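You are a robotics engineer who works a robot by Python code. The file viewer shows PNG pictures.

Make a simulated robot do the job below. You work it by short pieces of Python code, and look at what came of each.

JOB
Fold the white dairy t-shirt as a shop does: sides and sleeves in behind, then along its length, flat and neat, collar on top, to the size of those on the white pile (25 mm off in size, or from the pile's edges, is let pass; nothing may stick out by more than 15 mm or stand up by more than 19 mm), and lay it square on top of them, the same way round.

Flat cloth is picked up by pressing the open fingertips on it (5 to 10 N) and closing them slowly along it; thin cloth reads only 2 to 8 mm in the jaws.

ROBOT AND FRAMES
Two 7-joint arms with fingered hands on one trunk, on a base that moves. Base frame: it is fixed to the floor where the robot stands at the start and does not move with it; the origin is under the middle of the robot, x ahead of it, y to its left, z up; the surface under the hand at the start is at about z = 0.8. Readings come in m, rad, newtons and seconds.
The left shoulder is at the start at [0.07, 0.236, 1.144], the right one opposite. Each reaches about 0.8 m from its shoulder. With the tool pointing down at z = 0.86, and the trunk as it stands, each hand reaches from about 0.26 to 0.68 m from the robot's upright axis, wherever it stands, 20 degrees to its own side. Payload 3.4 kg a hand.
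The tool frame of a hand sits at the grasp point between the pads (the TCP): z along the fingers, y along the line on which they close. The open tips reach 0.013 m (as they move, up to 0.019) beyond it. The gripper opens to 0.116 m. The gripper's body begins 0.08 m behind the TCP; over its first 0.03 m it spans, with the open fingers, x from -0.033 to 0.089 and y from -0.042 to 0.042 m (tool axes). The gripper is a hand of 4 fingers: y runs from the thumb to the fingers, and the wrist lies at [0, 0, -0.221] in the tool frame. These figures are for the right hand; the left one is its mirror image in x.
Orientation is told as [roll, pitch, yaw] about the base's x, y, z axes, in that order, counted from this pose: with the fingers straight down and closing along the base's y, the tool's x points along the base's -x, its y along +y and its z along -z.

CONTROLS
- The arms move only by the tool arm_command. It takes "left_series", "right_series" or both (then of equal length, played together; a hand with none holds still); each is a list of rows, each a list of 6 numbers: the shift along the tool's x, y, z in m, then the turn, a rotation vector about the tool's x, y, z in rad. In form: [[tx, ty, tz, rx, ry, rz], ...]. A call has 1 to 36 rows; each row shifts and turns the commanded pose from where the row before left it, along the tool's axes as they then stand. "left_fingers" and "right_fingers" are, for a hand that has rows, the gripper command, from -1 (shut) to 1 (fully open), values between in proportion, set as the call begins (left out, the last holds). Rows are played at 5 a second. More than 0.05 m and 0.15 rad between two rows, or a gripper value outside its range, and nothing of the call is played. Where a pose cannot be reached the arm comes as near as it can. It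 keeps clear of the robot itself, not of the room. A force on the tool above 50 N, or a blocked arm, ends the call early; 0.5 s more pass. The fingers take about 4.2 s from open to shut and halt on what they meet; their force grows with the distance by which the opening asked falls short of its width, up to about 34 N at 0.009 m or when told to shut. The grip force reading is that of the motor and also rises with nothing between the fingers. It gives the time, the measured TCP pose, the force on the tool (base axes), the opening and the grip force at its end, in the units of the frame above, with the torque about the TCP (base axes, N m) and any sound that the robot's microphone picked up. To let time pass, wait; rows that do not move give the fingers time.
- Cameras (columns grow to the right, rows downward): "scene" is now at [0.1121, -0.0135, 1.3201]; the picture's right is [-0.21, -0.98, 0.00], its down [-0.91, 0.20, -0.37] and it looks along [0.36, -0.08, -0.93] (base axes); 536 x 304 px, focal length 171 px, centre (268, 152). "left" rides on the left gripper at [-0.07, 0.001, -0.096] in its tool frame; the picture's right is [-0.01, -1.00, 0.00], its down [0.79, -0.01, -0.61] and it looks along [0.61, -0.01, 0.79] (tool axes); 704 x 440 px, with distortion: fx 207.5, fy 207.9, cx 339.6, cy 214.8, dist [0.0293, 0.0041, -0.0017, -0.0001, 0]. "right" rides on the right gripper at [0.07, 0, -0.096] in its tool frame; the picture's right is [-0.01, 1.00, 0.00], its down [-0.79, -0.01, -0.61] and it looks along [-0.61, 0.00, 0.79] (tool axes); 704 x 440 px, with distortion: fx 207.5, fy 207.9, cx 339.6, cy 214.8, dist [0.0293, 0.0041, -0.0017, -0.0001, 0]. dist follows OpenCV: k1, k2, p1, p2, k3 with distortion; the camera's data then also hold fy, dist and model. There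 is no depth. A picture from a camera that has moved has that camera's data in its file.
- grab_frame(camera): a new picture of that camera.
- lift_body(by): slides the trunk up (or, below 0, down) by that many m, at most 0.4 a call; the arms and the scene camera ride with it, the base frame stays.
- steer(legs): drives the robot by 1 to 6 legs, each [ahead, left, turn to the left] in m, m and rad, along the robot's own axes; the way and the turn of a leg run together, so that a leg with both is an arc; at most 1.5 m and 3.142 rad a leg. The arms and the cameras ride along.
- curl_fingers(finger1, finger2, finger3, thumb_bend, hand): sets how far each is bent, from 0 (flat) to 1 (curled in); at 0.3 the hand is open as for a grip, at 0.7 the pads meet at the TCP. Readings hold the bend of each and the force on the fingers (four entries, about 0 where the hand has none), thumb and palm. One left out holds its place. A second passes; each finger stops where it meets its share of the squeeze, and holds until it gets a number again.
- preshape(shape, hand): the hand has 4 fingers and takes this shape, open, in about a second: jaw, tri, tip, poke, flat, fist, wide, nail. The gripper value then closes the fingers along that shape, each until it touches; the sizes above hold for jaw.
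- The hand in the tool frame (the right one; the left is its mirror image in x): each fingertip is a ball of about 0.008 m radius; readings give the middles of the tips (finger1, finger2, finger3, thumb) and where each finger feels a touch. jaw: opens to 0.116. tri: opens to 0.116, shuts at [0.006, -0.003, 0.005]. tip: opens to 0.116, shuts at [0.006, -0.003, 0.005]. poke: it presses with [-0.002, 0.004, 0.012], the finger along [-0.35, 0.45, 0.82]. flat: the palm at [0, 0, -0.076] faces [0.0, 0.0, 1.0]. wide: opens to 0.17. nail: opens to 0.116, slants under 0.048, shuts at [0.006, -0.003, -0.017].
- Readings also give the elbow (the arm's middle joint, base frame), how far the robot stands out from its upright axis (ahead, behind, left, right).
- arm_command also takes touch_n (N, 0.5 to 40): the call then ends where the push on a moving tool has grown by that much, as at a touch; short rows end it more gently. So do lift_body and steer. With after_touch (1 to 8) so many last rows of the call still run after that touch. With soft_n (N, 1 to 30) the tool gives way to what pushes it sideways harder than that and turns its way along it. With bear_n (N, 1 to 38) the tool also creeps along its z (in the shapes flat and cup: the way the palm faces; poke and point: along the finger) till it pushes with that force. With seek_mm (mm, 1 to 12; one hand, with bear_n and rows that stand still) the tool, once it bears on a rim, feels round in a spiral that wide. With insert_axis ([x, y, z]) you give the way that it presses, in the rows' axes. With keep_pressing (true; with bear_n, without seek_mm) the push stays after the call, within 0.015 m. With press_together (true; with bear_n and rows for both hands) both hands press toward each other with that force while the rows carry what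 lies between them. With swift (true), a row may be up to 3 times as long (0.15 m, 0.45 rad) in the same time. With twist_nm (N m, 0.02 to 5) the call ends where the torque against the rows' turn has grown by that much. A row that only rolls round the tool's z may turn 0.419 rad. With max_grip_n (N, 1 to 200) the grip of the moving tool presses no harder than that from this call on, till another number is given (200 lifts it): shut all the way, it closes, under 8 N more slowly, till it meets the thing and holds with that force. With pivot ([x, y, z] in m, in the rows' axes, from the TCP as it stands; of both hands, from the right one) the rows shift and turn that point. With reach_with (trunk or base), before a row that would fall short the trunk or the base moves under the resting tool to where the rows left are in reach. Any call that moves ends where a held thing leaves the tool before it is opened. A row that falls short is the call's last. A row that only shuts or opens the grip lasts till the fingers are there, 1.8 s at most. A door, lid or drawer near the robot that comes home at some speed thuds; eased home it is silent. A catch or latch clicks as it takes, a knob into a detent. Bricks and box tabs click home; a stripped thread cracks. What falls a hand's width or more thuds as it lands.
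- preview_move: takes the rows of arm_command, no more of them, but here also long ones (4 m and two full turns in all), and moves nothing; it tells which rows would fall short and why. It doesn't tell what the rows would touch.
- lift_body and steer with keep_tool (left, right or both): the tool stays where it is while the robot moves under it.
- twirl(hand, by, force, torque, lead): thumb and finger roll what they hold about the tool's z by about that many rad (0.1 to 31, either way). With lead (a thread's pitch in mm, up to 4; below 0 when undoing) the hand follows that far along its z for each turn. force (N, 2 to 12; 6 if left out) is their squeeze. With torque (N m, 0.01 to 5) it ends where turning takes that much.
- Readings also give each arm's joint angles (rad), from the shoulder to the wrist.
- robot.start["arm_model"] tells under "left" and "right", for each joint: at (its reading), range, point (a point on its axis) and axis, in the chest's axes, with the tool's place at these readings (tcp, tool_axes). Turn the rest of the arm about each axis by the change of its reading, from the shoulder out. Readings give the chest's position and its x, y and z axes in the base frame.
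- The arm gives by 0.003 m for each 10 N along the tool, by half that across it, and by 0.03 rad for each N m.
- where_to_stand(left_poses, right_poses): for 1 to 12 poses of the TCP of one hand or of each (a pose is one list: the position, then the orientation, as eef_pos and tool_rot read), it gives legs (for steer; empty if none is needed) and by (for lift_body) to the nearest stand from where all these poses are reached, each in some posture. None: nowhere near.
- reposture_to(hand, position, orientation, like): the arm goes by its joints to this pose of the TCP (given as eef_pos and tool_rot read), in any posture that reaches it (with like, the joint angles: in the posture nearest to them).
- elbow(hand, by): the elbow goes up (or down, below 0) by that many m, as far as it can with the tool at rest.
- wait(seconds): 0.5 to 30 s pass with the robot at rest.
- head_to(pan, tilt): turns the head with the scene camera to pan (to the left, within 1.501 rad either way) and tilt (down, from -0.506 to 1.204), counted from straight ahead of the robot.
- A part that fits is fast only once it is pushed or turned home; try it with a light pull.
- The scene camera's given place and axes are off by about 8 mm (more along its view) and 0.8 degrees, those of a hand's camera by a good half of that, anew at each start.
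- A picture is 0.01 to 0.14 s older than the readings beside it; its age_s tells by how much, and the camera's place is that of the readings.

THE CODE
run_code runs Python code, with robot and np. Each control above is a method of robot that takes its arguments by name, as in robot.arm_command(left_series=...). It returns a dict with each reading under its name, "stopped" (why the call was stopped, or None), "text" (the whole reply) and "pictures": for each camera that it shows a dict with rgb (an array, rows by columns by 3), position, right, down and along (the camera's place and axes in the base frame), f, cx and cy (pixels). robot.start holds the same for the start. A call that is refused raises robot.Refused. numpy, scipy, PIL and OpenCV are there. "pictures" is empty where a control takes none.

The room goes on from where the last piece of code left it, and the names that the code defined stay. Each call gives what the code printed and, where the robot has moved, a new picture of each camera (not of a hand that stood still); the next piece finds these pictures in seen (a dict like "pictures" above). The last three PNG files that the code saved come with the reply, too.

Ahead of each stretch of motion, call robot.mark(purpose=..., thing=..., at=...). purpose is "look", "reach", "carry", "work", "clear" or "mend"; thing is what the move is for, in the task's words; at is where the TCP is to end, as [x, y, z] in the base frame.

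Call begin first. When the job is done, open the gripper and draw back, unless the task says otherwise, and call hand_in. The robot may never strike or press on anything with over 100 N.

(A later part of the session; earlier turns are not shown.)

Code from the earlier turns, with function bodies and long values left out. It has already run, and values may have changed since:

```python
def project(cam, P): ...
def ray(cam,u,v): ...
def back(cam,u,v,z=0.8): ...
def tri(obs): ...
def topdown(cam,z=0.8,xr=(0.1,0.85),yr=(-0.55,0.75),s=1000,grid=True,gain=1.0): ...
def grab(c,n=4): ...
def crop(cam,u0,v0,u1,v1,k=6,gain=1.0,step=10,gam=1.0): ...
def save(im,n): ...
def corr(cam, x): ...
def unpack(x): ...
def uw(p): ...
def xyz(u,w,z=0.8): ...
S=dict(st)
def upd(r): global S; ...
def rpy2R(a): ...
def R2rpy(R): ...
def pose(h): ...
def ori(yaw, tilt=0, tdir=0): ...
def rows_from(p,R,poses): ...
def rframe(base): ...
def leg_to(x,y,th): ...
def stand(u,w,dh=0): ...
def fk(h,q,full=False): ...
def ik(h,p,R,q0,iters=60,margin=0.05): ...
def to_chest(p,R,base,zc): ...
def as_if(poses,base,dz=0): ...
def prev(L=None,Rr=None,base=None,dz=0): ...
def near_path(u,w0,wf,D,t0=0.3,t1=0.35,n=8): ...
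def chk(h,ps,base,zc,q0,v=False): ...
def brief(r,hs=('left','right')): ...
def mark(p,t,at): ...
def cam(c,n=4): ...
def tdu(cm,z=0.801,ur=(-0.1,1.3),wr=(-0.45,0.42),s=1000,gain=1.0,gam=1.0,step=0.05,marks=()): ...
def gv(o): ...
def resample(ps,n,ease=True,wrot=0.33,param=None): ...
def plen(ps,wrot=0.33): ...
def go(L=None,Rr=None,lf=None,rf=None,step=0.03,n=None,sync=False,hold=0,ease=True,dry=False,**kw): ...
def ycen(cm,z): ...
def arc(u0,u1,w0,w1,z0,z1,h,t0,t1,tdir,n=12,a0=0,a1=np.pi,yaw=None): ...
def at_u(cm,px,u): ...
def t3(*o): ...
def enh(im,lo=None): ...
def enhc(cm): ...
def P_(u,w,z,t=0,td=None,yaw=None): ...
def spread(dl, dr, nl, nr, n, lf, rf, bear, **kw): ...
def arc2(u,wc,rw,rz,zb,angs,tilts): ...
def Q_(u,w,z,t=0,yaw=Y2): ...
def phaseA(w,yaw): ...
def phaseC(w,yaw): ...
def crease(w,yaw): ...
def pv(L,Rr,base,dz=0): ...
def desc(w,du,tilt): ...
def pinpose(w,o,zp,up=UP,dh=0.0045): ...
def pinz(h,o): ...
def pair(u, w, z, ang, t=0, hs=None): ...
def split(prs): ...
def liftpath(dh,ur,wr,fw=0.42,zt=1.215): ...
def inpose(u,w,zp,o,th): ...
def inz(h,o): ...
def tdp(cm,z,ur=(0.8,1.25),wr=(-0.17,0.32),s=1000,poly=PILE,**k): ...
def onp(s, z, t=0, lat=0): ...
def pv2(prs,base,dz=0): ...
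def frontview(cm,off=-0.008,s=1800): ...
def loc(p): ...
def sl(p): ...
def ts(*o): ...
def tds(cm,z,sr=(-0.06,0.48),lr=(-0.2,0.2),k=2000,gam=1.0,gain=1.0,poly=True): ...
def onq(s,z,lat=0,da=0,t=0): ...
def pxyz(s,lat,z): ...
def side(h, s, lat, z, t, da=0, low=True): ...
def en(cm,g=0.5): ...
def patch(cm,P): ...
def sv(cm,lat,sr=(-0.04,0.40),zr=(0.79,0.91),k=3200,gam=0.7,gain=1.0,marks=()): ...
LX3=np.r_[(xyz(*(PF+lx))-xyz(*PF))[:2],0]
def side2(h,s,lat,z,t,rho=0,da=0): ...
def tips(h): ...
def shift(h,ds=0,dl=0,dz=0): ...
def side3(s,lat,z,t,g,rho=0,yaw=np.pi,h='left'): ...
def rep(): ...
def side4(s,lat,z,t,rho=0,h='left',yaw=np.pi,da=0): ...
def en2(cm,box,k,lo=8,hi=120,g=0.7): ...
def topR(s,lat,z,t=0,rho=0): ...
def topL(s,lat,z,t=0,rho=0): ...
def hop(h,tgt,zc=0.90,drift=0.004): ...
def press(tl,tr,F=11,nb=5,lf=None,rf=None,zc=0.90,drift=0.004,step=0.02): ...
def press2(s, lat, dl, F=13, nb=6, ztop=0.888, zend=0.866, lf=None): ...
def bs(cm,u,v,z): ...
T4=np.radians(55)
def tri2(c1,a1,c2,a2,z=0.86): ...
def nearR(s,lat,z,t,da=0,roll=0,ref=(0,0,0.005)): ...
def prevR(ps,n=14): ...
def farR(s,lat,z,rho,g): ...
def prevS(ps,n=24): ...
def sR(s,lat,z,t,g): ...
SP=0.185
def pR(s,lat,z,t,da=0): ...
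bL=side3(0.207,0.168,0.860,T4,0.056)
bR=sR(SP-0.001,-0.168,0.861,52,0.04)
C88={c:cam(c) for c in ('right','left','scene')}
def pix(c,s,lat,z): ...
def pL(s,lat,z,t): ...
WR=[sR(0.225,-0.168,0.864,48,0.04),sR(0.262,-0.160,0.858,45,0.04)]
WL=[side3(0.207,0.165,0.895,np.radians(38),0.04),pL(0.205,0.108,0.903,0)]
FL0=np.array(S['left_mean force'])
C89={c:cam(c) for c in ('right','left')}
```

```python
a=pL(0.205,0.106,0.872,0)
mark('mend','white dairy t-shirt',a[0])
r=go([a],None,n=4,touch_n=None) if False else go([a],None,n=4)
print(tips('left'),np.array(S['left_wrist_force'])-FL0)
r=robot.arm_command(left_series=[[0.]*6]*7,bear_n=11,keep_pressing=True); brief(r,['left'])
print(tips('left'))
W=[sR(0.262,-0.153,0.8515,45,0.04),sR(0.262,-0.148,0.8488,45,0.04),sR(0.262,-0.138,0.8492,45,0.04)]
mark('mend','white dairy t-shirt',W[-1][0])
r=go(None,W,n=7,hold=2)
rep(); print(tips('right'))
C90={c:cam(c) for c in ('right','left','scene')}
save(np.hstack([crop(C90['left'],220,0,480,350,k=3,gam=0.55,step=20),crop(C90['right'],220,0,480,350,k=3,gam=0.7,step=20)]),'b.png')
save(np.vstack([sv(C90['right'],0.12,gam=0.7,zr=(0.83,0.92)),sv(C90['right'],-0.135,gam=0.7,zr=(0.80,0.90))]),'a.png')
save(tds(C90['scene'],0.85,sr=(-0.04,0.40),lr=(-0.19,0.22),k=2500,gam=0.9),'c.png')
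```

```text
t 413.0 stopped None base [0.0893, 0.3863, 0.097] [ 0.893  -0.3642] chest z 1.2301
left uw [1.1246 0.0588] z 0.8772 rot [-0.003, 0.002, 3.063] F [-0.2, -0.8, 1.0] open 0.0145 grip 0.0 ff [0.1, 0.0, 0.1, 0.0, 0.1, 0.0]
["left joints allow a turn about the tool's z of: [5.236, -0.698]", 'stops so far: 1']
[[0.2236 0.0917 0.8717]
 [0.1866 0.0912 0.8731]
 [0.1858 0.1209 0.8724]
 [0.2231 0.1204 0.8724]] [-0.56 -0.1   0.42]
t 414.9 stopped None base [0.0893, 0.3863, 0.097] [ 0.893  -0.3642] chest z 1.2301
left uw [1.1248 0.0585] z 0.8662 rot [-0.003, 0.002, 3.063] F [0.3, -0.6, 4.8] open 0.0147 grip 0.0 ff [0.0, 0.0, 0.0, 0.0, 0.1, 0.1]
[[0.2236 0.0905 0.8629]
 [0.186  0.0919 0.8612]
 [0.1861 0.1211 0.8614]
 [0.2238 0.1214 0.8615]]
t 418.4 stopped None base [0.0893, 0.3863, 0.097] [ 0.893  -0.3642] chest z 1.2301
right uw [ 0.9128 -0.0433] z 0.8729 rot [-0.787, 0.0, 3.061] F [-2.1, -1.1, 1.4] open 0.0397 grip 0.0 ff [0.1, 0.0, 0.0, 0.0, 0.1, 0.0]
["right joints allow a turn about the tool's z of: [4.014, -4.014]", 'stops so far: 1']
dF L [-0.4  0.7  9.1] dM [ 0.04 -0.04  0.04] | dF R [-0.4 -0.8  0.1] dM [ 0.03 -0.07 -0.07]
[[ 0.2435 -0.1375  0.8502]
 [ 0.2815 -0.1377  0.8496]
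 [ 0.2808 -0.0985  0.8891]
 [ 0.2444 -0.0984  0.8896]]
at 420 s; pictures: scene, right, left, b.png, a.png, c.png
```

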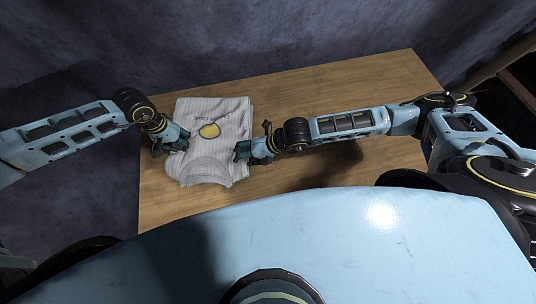

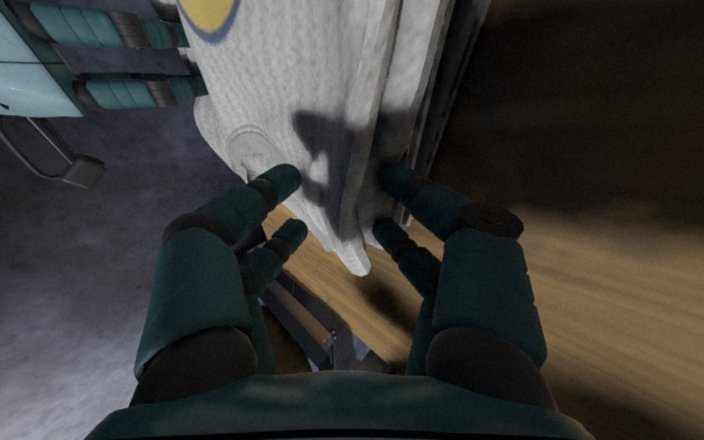

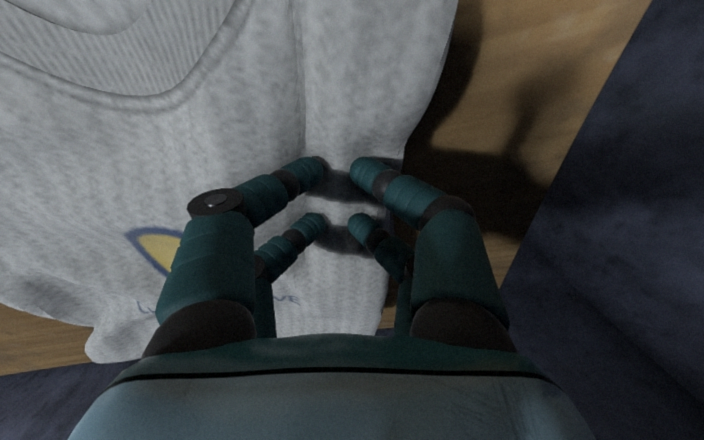

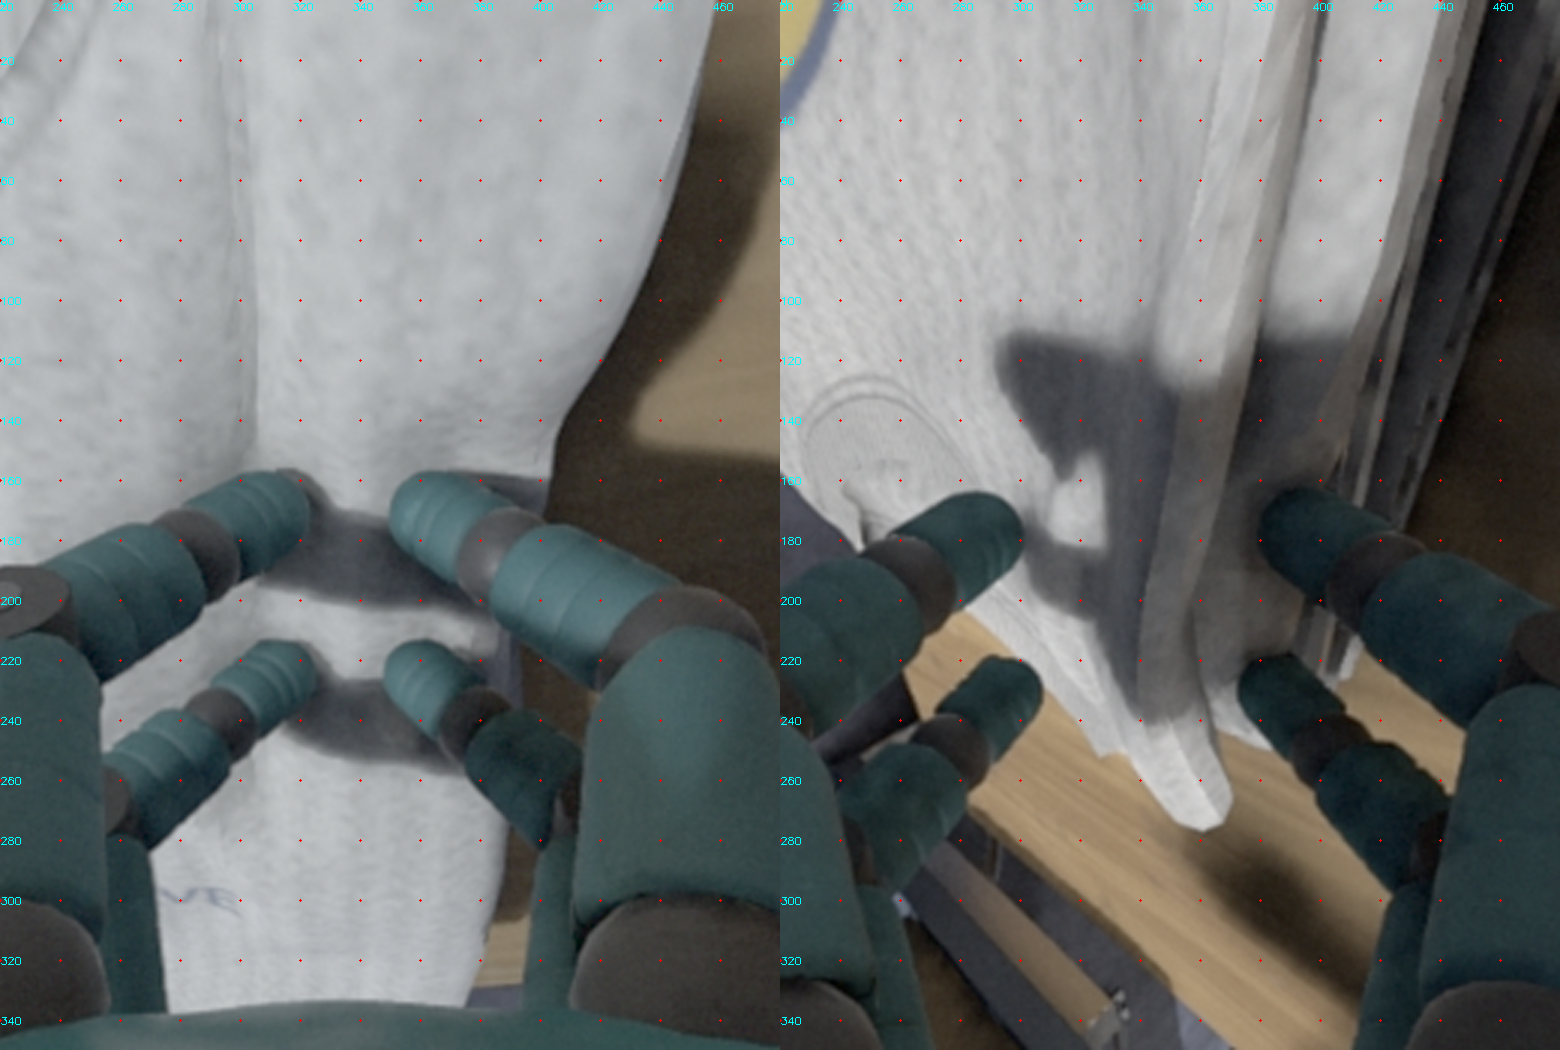

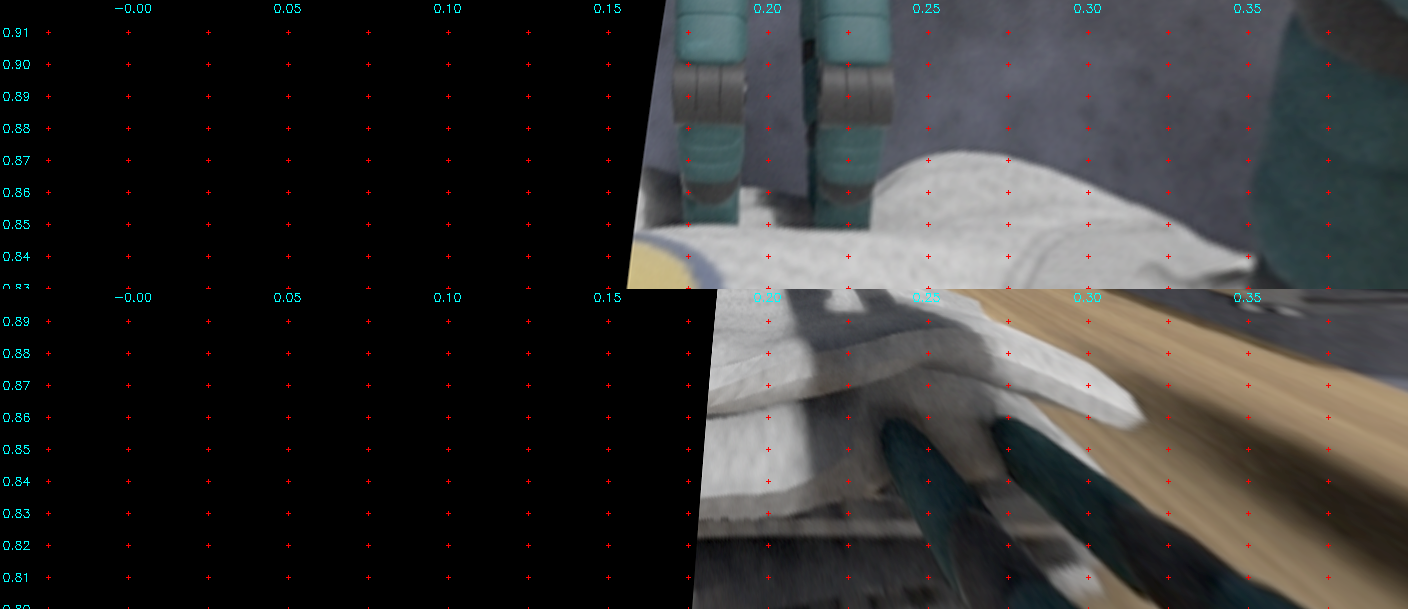

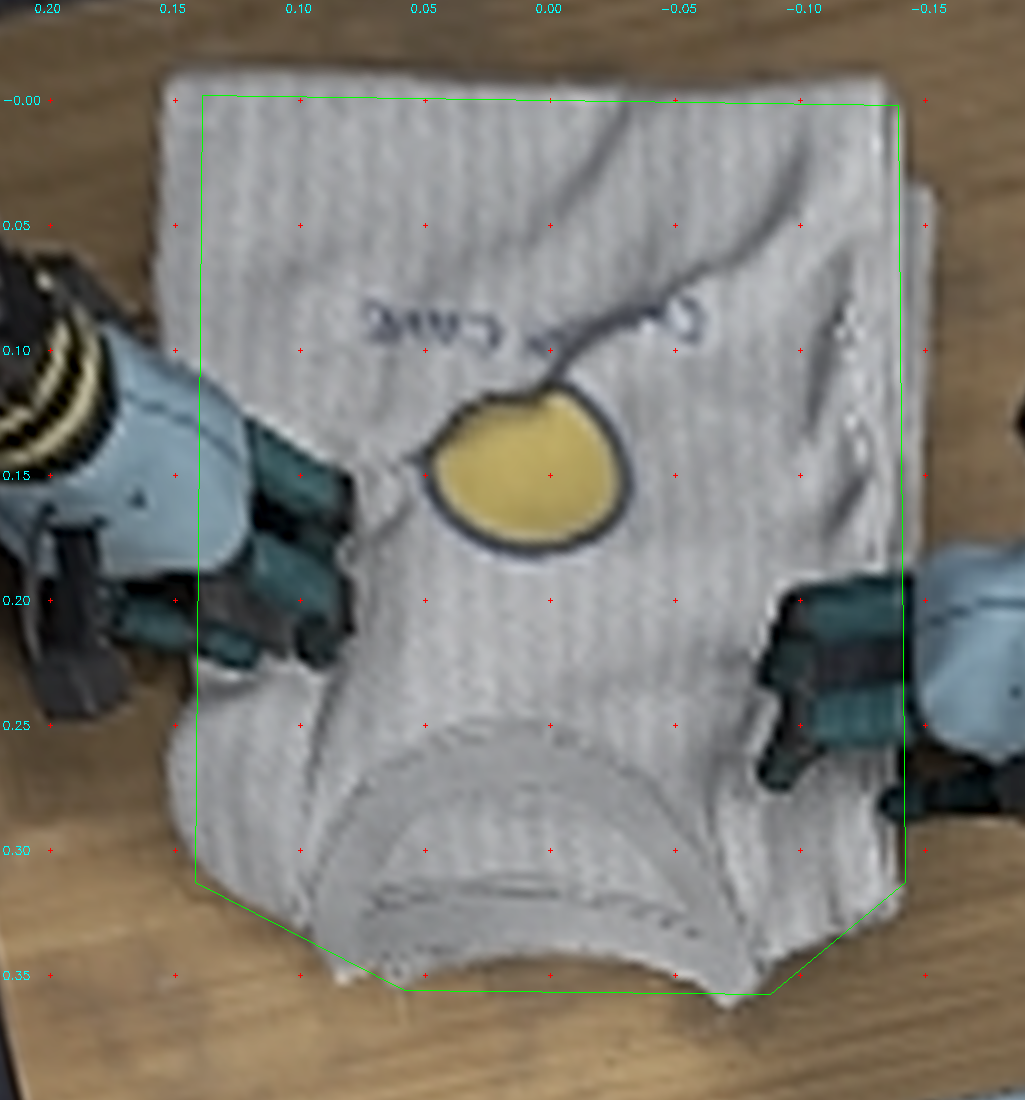

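```python
WR=[sR(0.262,-0.146,0.856,45,0.04),sR(0.260,-0.158,0.872,42,0.04)]
WL=[shift('left',0,0,0.018),pL(0.175,0.108,0.905,0)]
r=go(WL,WR,n=6,dry=True)
mark('clear','white dairy t-shirt',WR[-1][0])
r=go(WL,WR,n=6)
C91={c:cam(c) for c in ('right','left','scene')}
save(np.hstack([crop(C91['left'],220,0,480,350,k=3,gam=0.55,step=20),crop(C91['right'],220,0,480,350,k=3,gam=0.7,step=20)]),'b.png')
save(np.vstack([sv(C91['right'],0.12,gam=0.7,zr=(0.83,0.92)),sv(C91['right'],-0.13,gam=0.7,zr=(0.80,0.90)),sv(C91['left'],-0.12,gam=0.55,zr=(0.83,0.92))]),'a.png')
save(tds(C91['scene'],0.85,sr=(-0.04,0.40),lr=(-0.19,0.22),k=2500,gam=0.9),'c.png')
for c in ('left','right'): print(c,sl(C91[c]['position']))
```

```text
6 every row is in reach
t 422.2 stopped None base [0.0893, 0.3863, 0.097] [ 0.893  -0.3642] chest z 1.23
left uw [1.1204 0.0877] z 0.9058 rot [0.007, -0.002, 3.063] F [-0.3, -0.6, 0.3] open 0.0155 grip 0.1 ff [0.0, 0.1, 0.1, 0.0, 0.1, 0.0]
right uw [ 0.894 -0.044] z 0.8941 rot [-0.733, 0.003, 3.06] F [-1.8, 0.0, 0.8] open 0.0397 grip 0.0 ff [0.1, 0.1, 0.0, 0.0, 0.1, 0.0]
["left joints allow a turn about the tool's z of: [5.236, -0.698]", "right joints allow a turn about the tool's z of: [4.014, -4.014]", 'stops so far: 1']
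left [0.2436 0.1068 1.0021]
right [ 0.1897 -0.2018  0.9637]
at 422 s; pictures: scene, right, left, b.png, a.png, c.png
```

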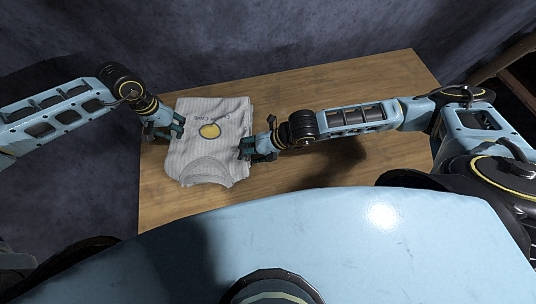

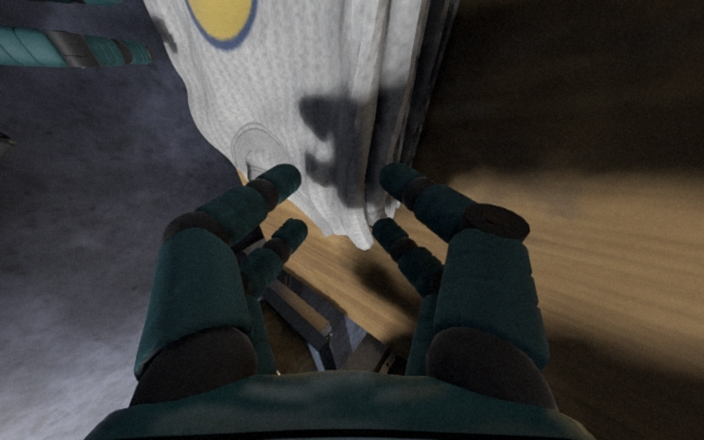

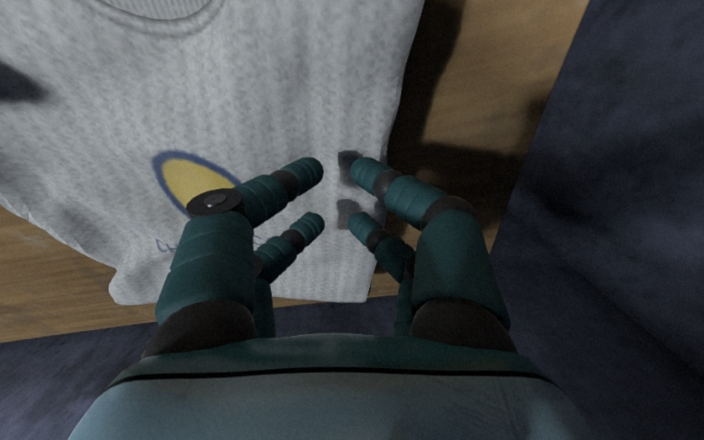

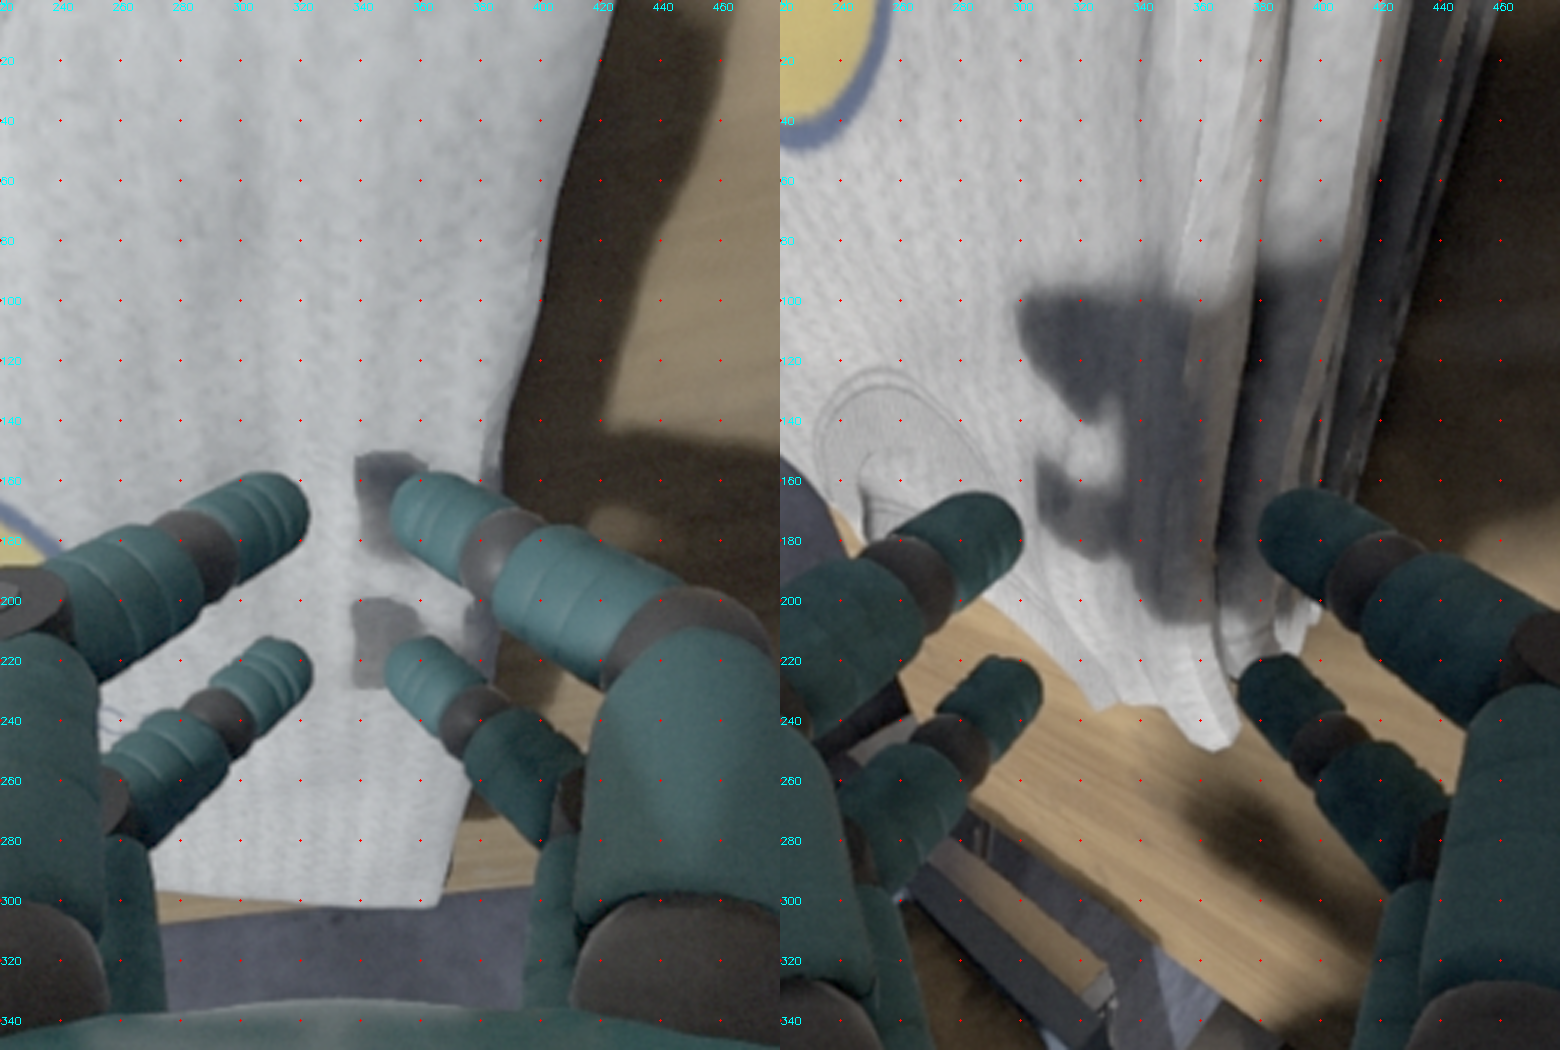

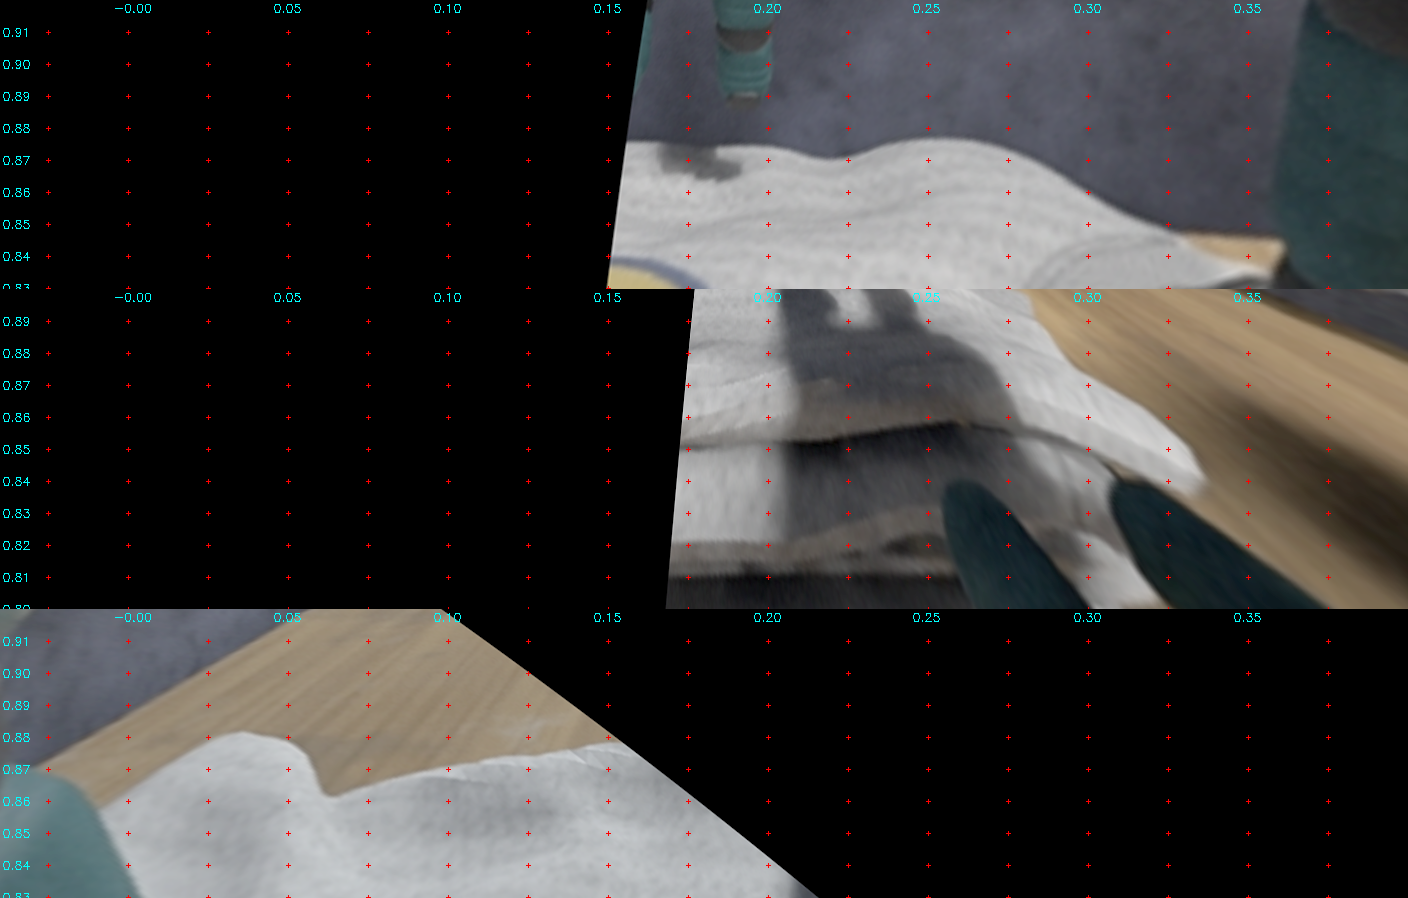

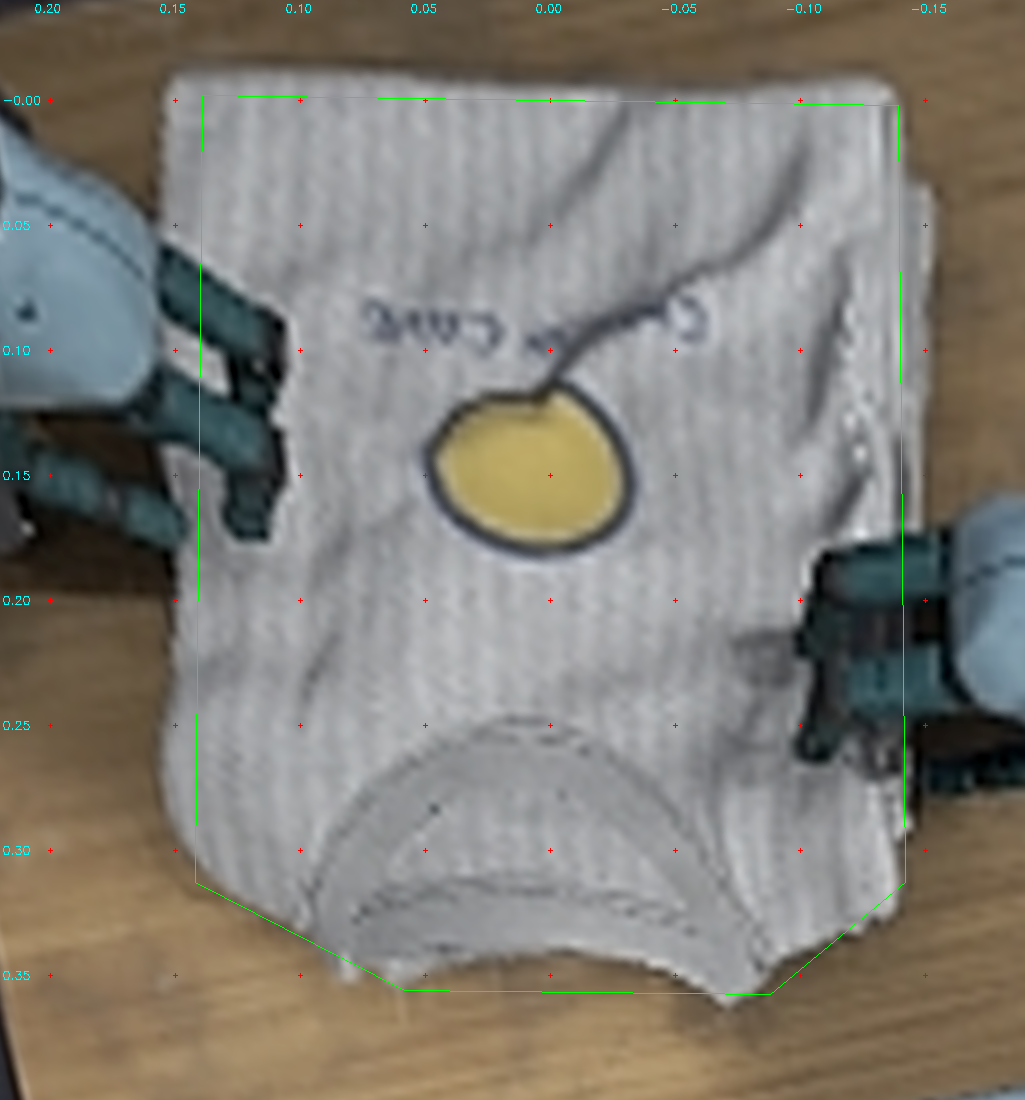

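```python
def pr2(tl,tr,dl=0.0,dr=0.0,F=10,zc=0.897,lf=None,rf=None,nb=6,pre={},n=None):
    W={}
    for h,t,f,sg in (('left',tl,pL,1),('right',tr,pR,-1)):
        if t is None: continue
        s_,l_,z_=t[:3]; p,R=pose(h); w=[]
        if p[2]<zc-0.003 and h not in pre: w.append((np.array([p[0],p[1],zc]),R))
        w+=pre.get(h,[])
        w+=[f(s_,l_+sg*0.002,zc-0.005,0),f(s_,l_,z_,0)]
        W[h]=w
    m=n or max(7,int(np.ceil(max(plen([pose(h)]+w) for h,w in W.items())/0.02)))
    r=go(W.get('left'),W.get('right'),n=m,dry=True)
    if 'every row' not in r['text']: return
    mark('work','white dairy t-shirt',list(W.values())[0][-1][0])
    r=go(W.get('left'),W.get('right'),n=m,lf=lf,rf=rf)
    if r['stopped']: return
    kw={}
    for h,d in (('left',-dl),('right',dr)):
        if h not in W: continue
        v=pose(h)[1].T@(LX3*d/3)
        kw[h+'_series']=[[0.]*6]*(nb-3)+[[float(v[0]),float(v[1]),0,0,0,0]]*3
    r=robot.arm_command(**kw,bear_n=F); brief(r,list(W))
    for h in W: print(h,tips(h).round(3).tolist())
pr2((0.262,0.110,0.860),(0.245,-0.106,0.860),dl=0.004,dr=0.002,rf=gv(0.014),pre={'right':[pR(0.252,-0.125,0.902,22)]},n=10)
C92={c:cam(c) for c in ('right','left','scene')}
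save(np.hstack([tds(C92['left'],0.85,sr=(-0.03,0.36),lr=(0.06,0.17),k=3400,gam=0.55),tds(C92['right'],0.85,sr=(-0.03,0.36),lr=(-0.17,-0.06),k=3400,gam=0.7)]),'a.png')
```

```text
10 every row is in reach
t 424.8 stopped None base [0.0893, 0.3863, 0.097] [ 0.893  -0.3642] chest z 1.229
left uw [1.1407 0.0037] z 0.8655 rot [0.0, 0.002, 3.054] F [0.7, -0.9, 3.4] open 0.0151 grip 0.1 ff [0.0, 0.0, 0.0, 0.0, 0.1, 0.1]
right uw [ 0.9247 -0.0236] z 0.8654 rot [0.002, -0.002, 3.06] F [0.4, 0.3, 2.4] open 0.0153 grip 0.0 ff [0.0, 0.0, 0.0, 0.1, 0.0, 0.0]
["left joints allow a turn about the tool's z of: [5.411, -0.524]", "right joints allow a turn about the tool's z of: [3.316, -3.316]", 'stops so far: 1']
t 426.7 stopped None base [0.0893, 0.3863, 0.097] [ 0.893  -0.3642] chest z 1.229
left uw [1.1379 0.0034] z 0.8616 rot [-0.003, 0.004, 3.056] F [1.1, 1.1, 6.9] open 0.0149 grip 0.1 ff [0.1, 0.0, 0.0, 0.0, 0.0, 0.1]
right uw [ 0.9261 -0.0234] z 0.8613 rot [0.004, 0.0, 3.058] F [0.4, -1.7, 8.2] open 0.0126 grip 0.1 ff [0.0, 0.0, 0.0, 0.1, 0.0, 0.1]
left [[0.281, 0.092, 0.856], [0.243, 0.095, 0.857], [0.243, 0.123, 0.856], [0.281, 0.123, 0.858]]
right [[0.226, -0.121, 0.856], [0.264, -0.121, 0.856], [0.264, -0.09, 0.856], [0.226, -0.09, 0.857]]
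at 428 s; pictures: scene, right, left, a.png
```

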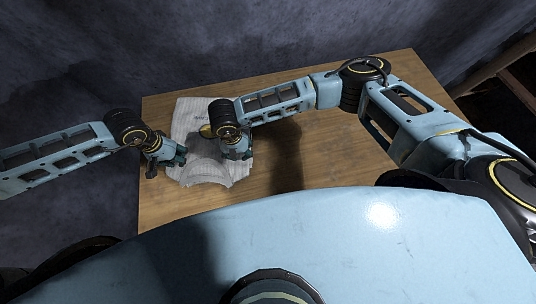

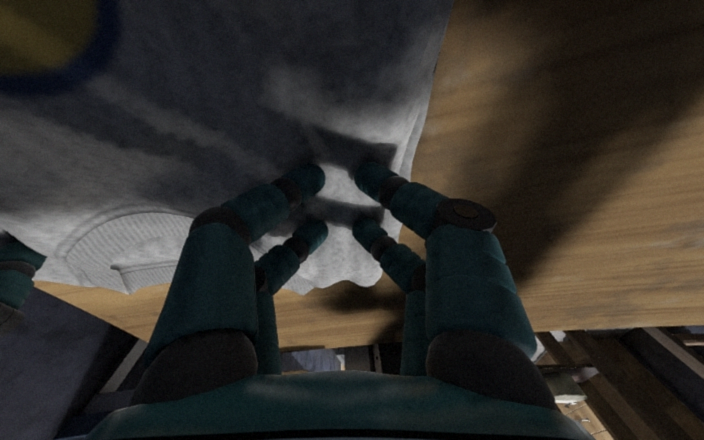

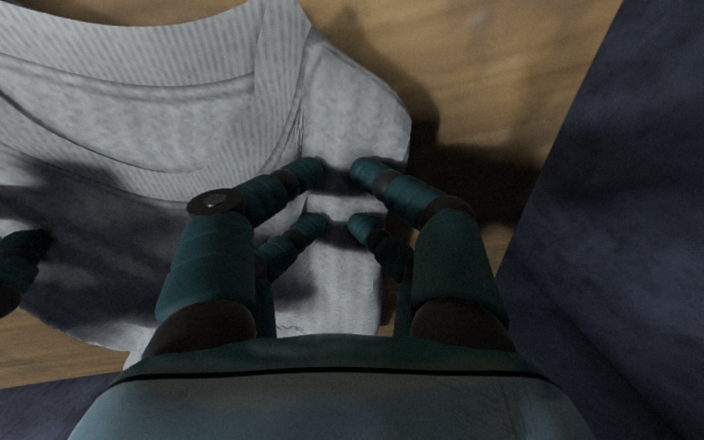

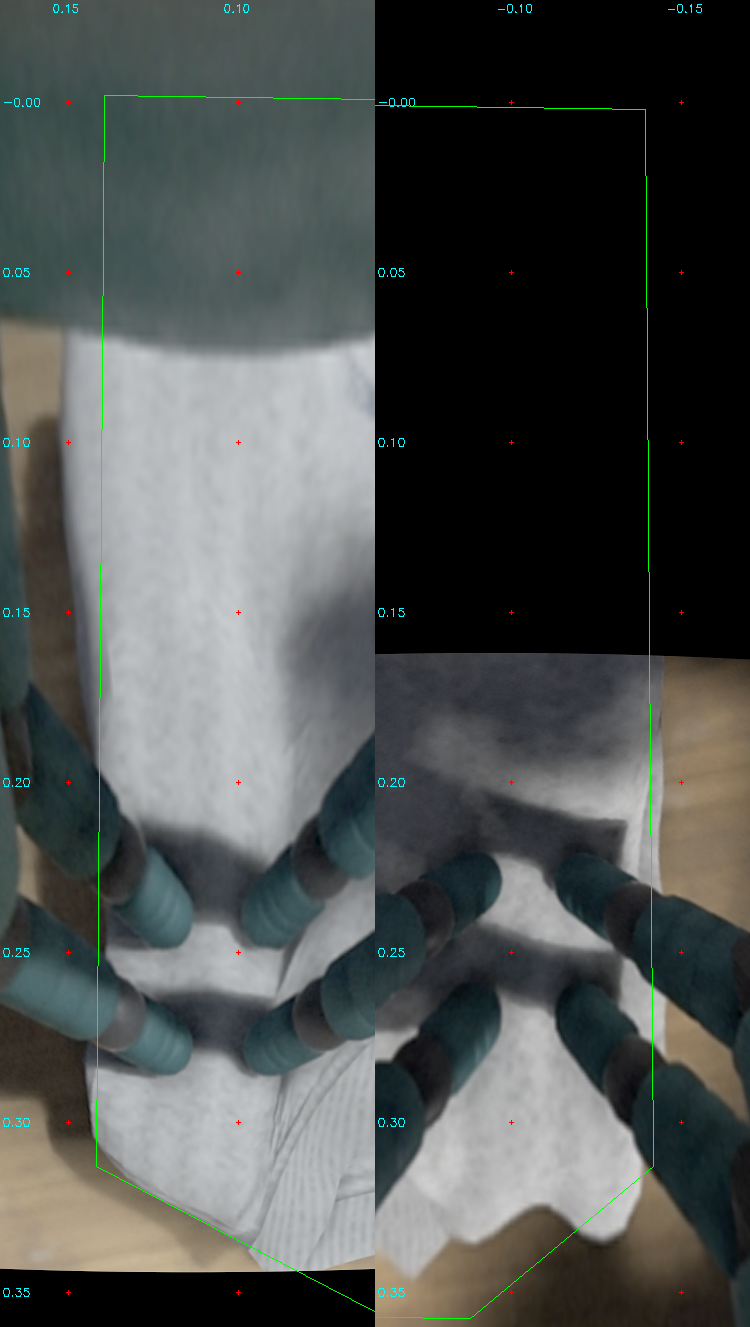

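```python
pr2((0.105,0.113,0.860),(0.160,-0.106,0.860),dl=0.007,dr=0.002,nb=7)
C93={c:cam(c) for c in ('right','left','scene')}
save(np.hstack([tds(C93['left'],0.85,sr=(-0.03,0.36),lr=(0.06,0.17),k=3400,gam=0.55),tds(C93['right'],0.85,sr=(-0.03,0.36),lr=(-0.17,-0.06),k=3400,gam=0.7)]),'a.png')
save(tds(C93['scene'],0.86,sr=(-0.04,0.40),lr=(-0.19,0.22),k=2500,gam=0.9),'c.png')
```

```text
12 every row is in reach
t 433.2 stopped None base [0.0893, 0.3863, 0.097] [ 0.893  -0.3642] chest z 1.2296
left uw [1.1099 0.1577] z 0.8637 rot [0.0, -0.005, 3.063] F [0.0, -0.4, 2.7] open 0.0139 grip 0.1 ff [0.1, 0.0, 0.1, 0.1, 0.0, 0.1]
right uw [0.9079 0.0598] z 0.8636 rot [0.002, -0.002, 3.06] F [-0.3, 0.4, 3.2] open 0.0141 grip 0.1 ff [0.0, 0.1, 0.1, 0.0, 0.0, 0.1]
["left joints allow a turn about the tool's z of: [5.061, -0.873]", "right joints allow a turn about the tool's z of: [3.491, -2.967]", 'stops so far: 1']
t 435.4 stopped None base [0.0893, 0.3864, 0.097] [ 0.8931 -0.3642] chest z 1.2296
left uw [1.1051 0.1562] z 0.8606 rot [-0.005, -0.002, 3.065] F [1.0, 4.4, 9.8] open 0.0147 grip 0.1 ff [0.1, 0.1, 0.0, 0.0, 0.1, 0.0]
right uw [0.9095 0.0601] z 0.8609 rot [0.004, 0.0, 3.058] F [-0.2, -1.9, 9.9] open 0.0145 grip 0.1 ff [0.1, 0.0, 0.0, 0.0, 0.0, 0.1]
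left [[0.124, 0.093, 0.856], [0.086, 0.093, 0.857], [0.088, 0.124, 0.855], [0.125, 0.123, 0.855]]
right [[0.142, -0.119, 0.857], [0.179, -0.121, 0.856], [0.179, -0.09, 0.857], [0.141, -0.089, 0.857]]
at 437 s; pictures: scene, right, left, a.png, c.png
```

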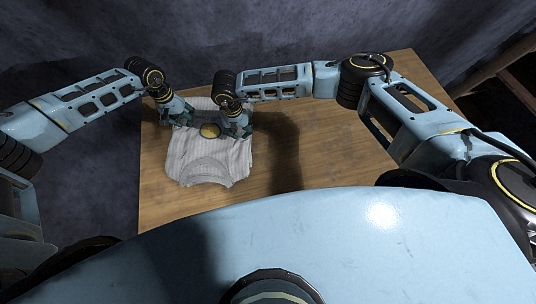

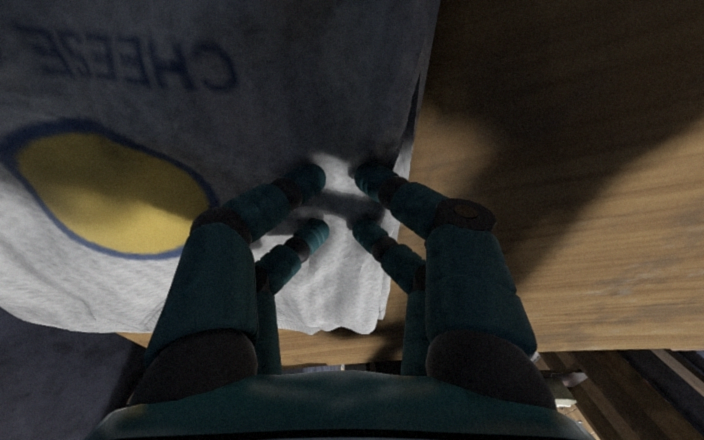

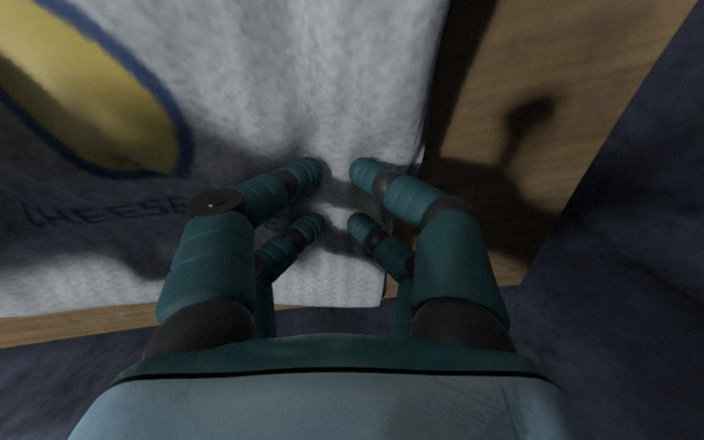

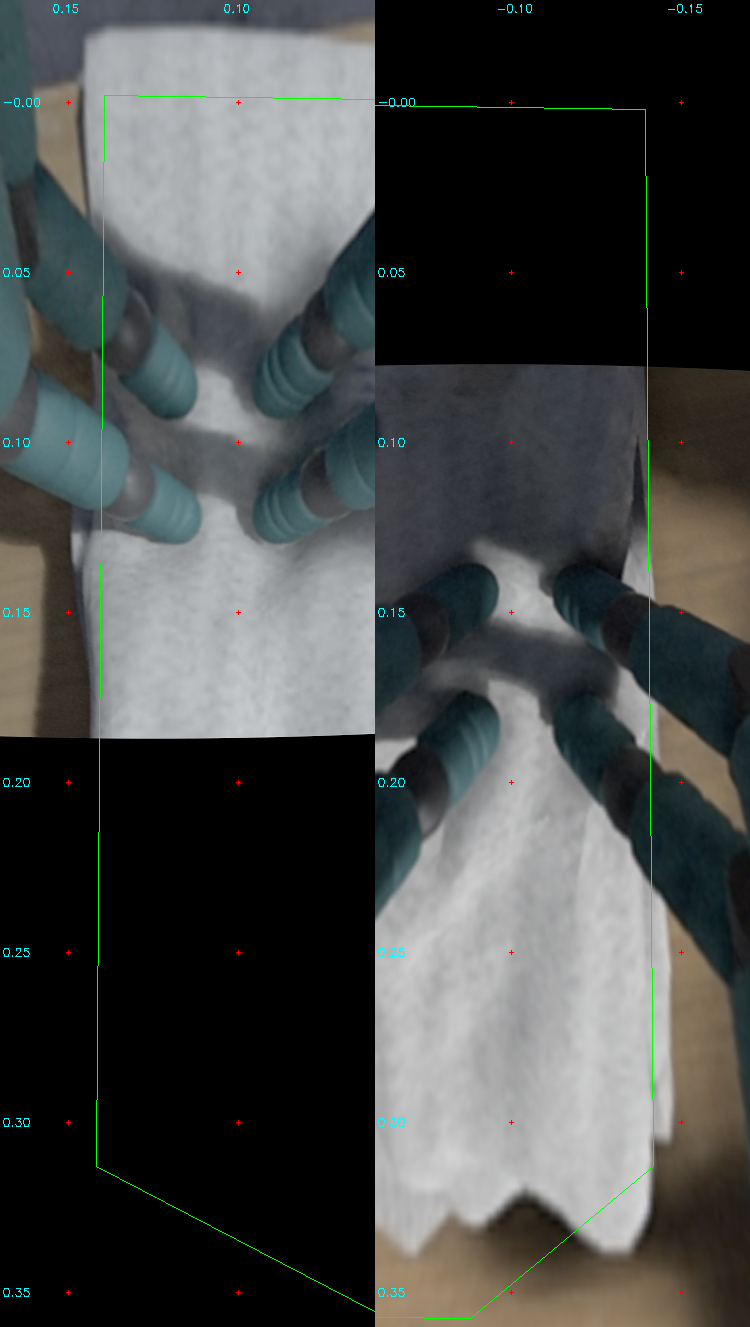

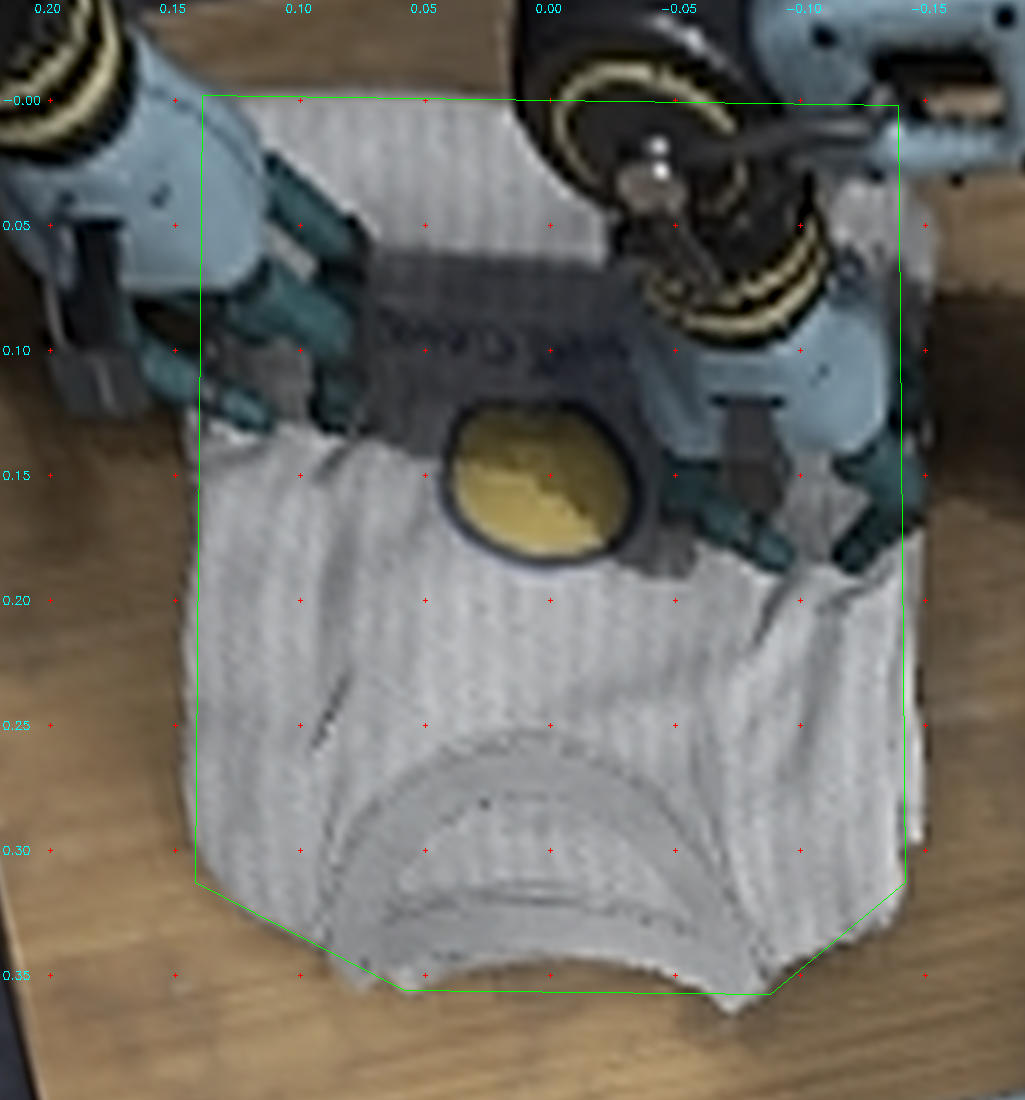

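```python
kw={}
for h,d in (('left',-0.006),('right',-0.003)):
    v=pose(h)[1].T@(LX3*d/4); kw[h+'_series']=[[float(v[0]),float(v[1]),0,0,0,0]]*4
mark('work','white dairy t-shirt',pose('left')[0]-0.006*LX3)
r=robot.arm_command(**kw,bear_n=8); brief(r)
for h in ('left','right'): print(h,tips(h).round(3).tolist())
C94={c:cam(c) for c in ('right','left','scene')}
save(np.hstack([tds(c['left'],0.85,sr=(-0.03,0.36),lr=(0.06,0.17),k=3400,gam=0.55) for c in (C93,C94)]+[tds(c['right'],0.85,sr=(-0.03,0.36),lr=(-0.17,-0.06),k=3400,gam=0.7) for c in (C93,C94)]),'a.png')
```

```text
t 438.1 stopped None base [0.0893, 0.3863, 0.097] [ 0.893  -0.3642] chest z 1.2295
left uw [1.0988 0.1548] z 0.8608 rot [-0.004, -0.004, 3.063] F [1.3, 3.1, 7.1] open 0.0147 grip 0.0 ff [0.1, 0.0, 0.0, 0.0, 0.0, 0.1]
right uw [0.9081 0.0599] z 0.8611 rot [0.002, -0.002, 3.06] F [-0.8, 0.1, 8.9] open 0.0143 grip 0.1 ff [0.1, 0.0, 0.0, 0.1, 0.0, 0.0]
left [[0.124, 0.084, 0.856], [0.087, 0.086, 0.857], [0.086, 0.115, 0.857], [0.124, 0.116, 0.856]]
right [[0.141, -0.119, 0.856], [0.179, -0.12, 0.858], [0.178, -0.088, 0.856], [0.141, -0.089, 0.856]]
at 439 s; pictures: scene, left, a.png
```

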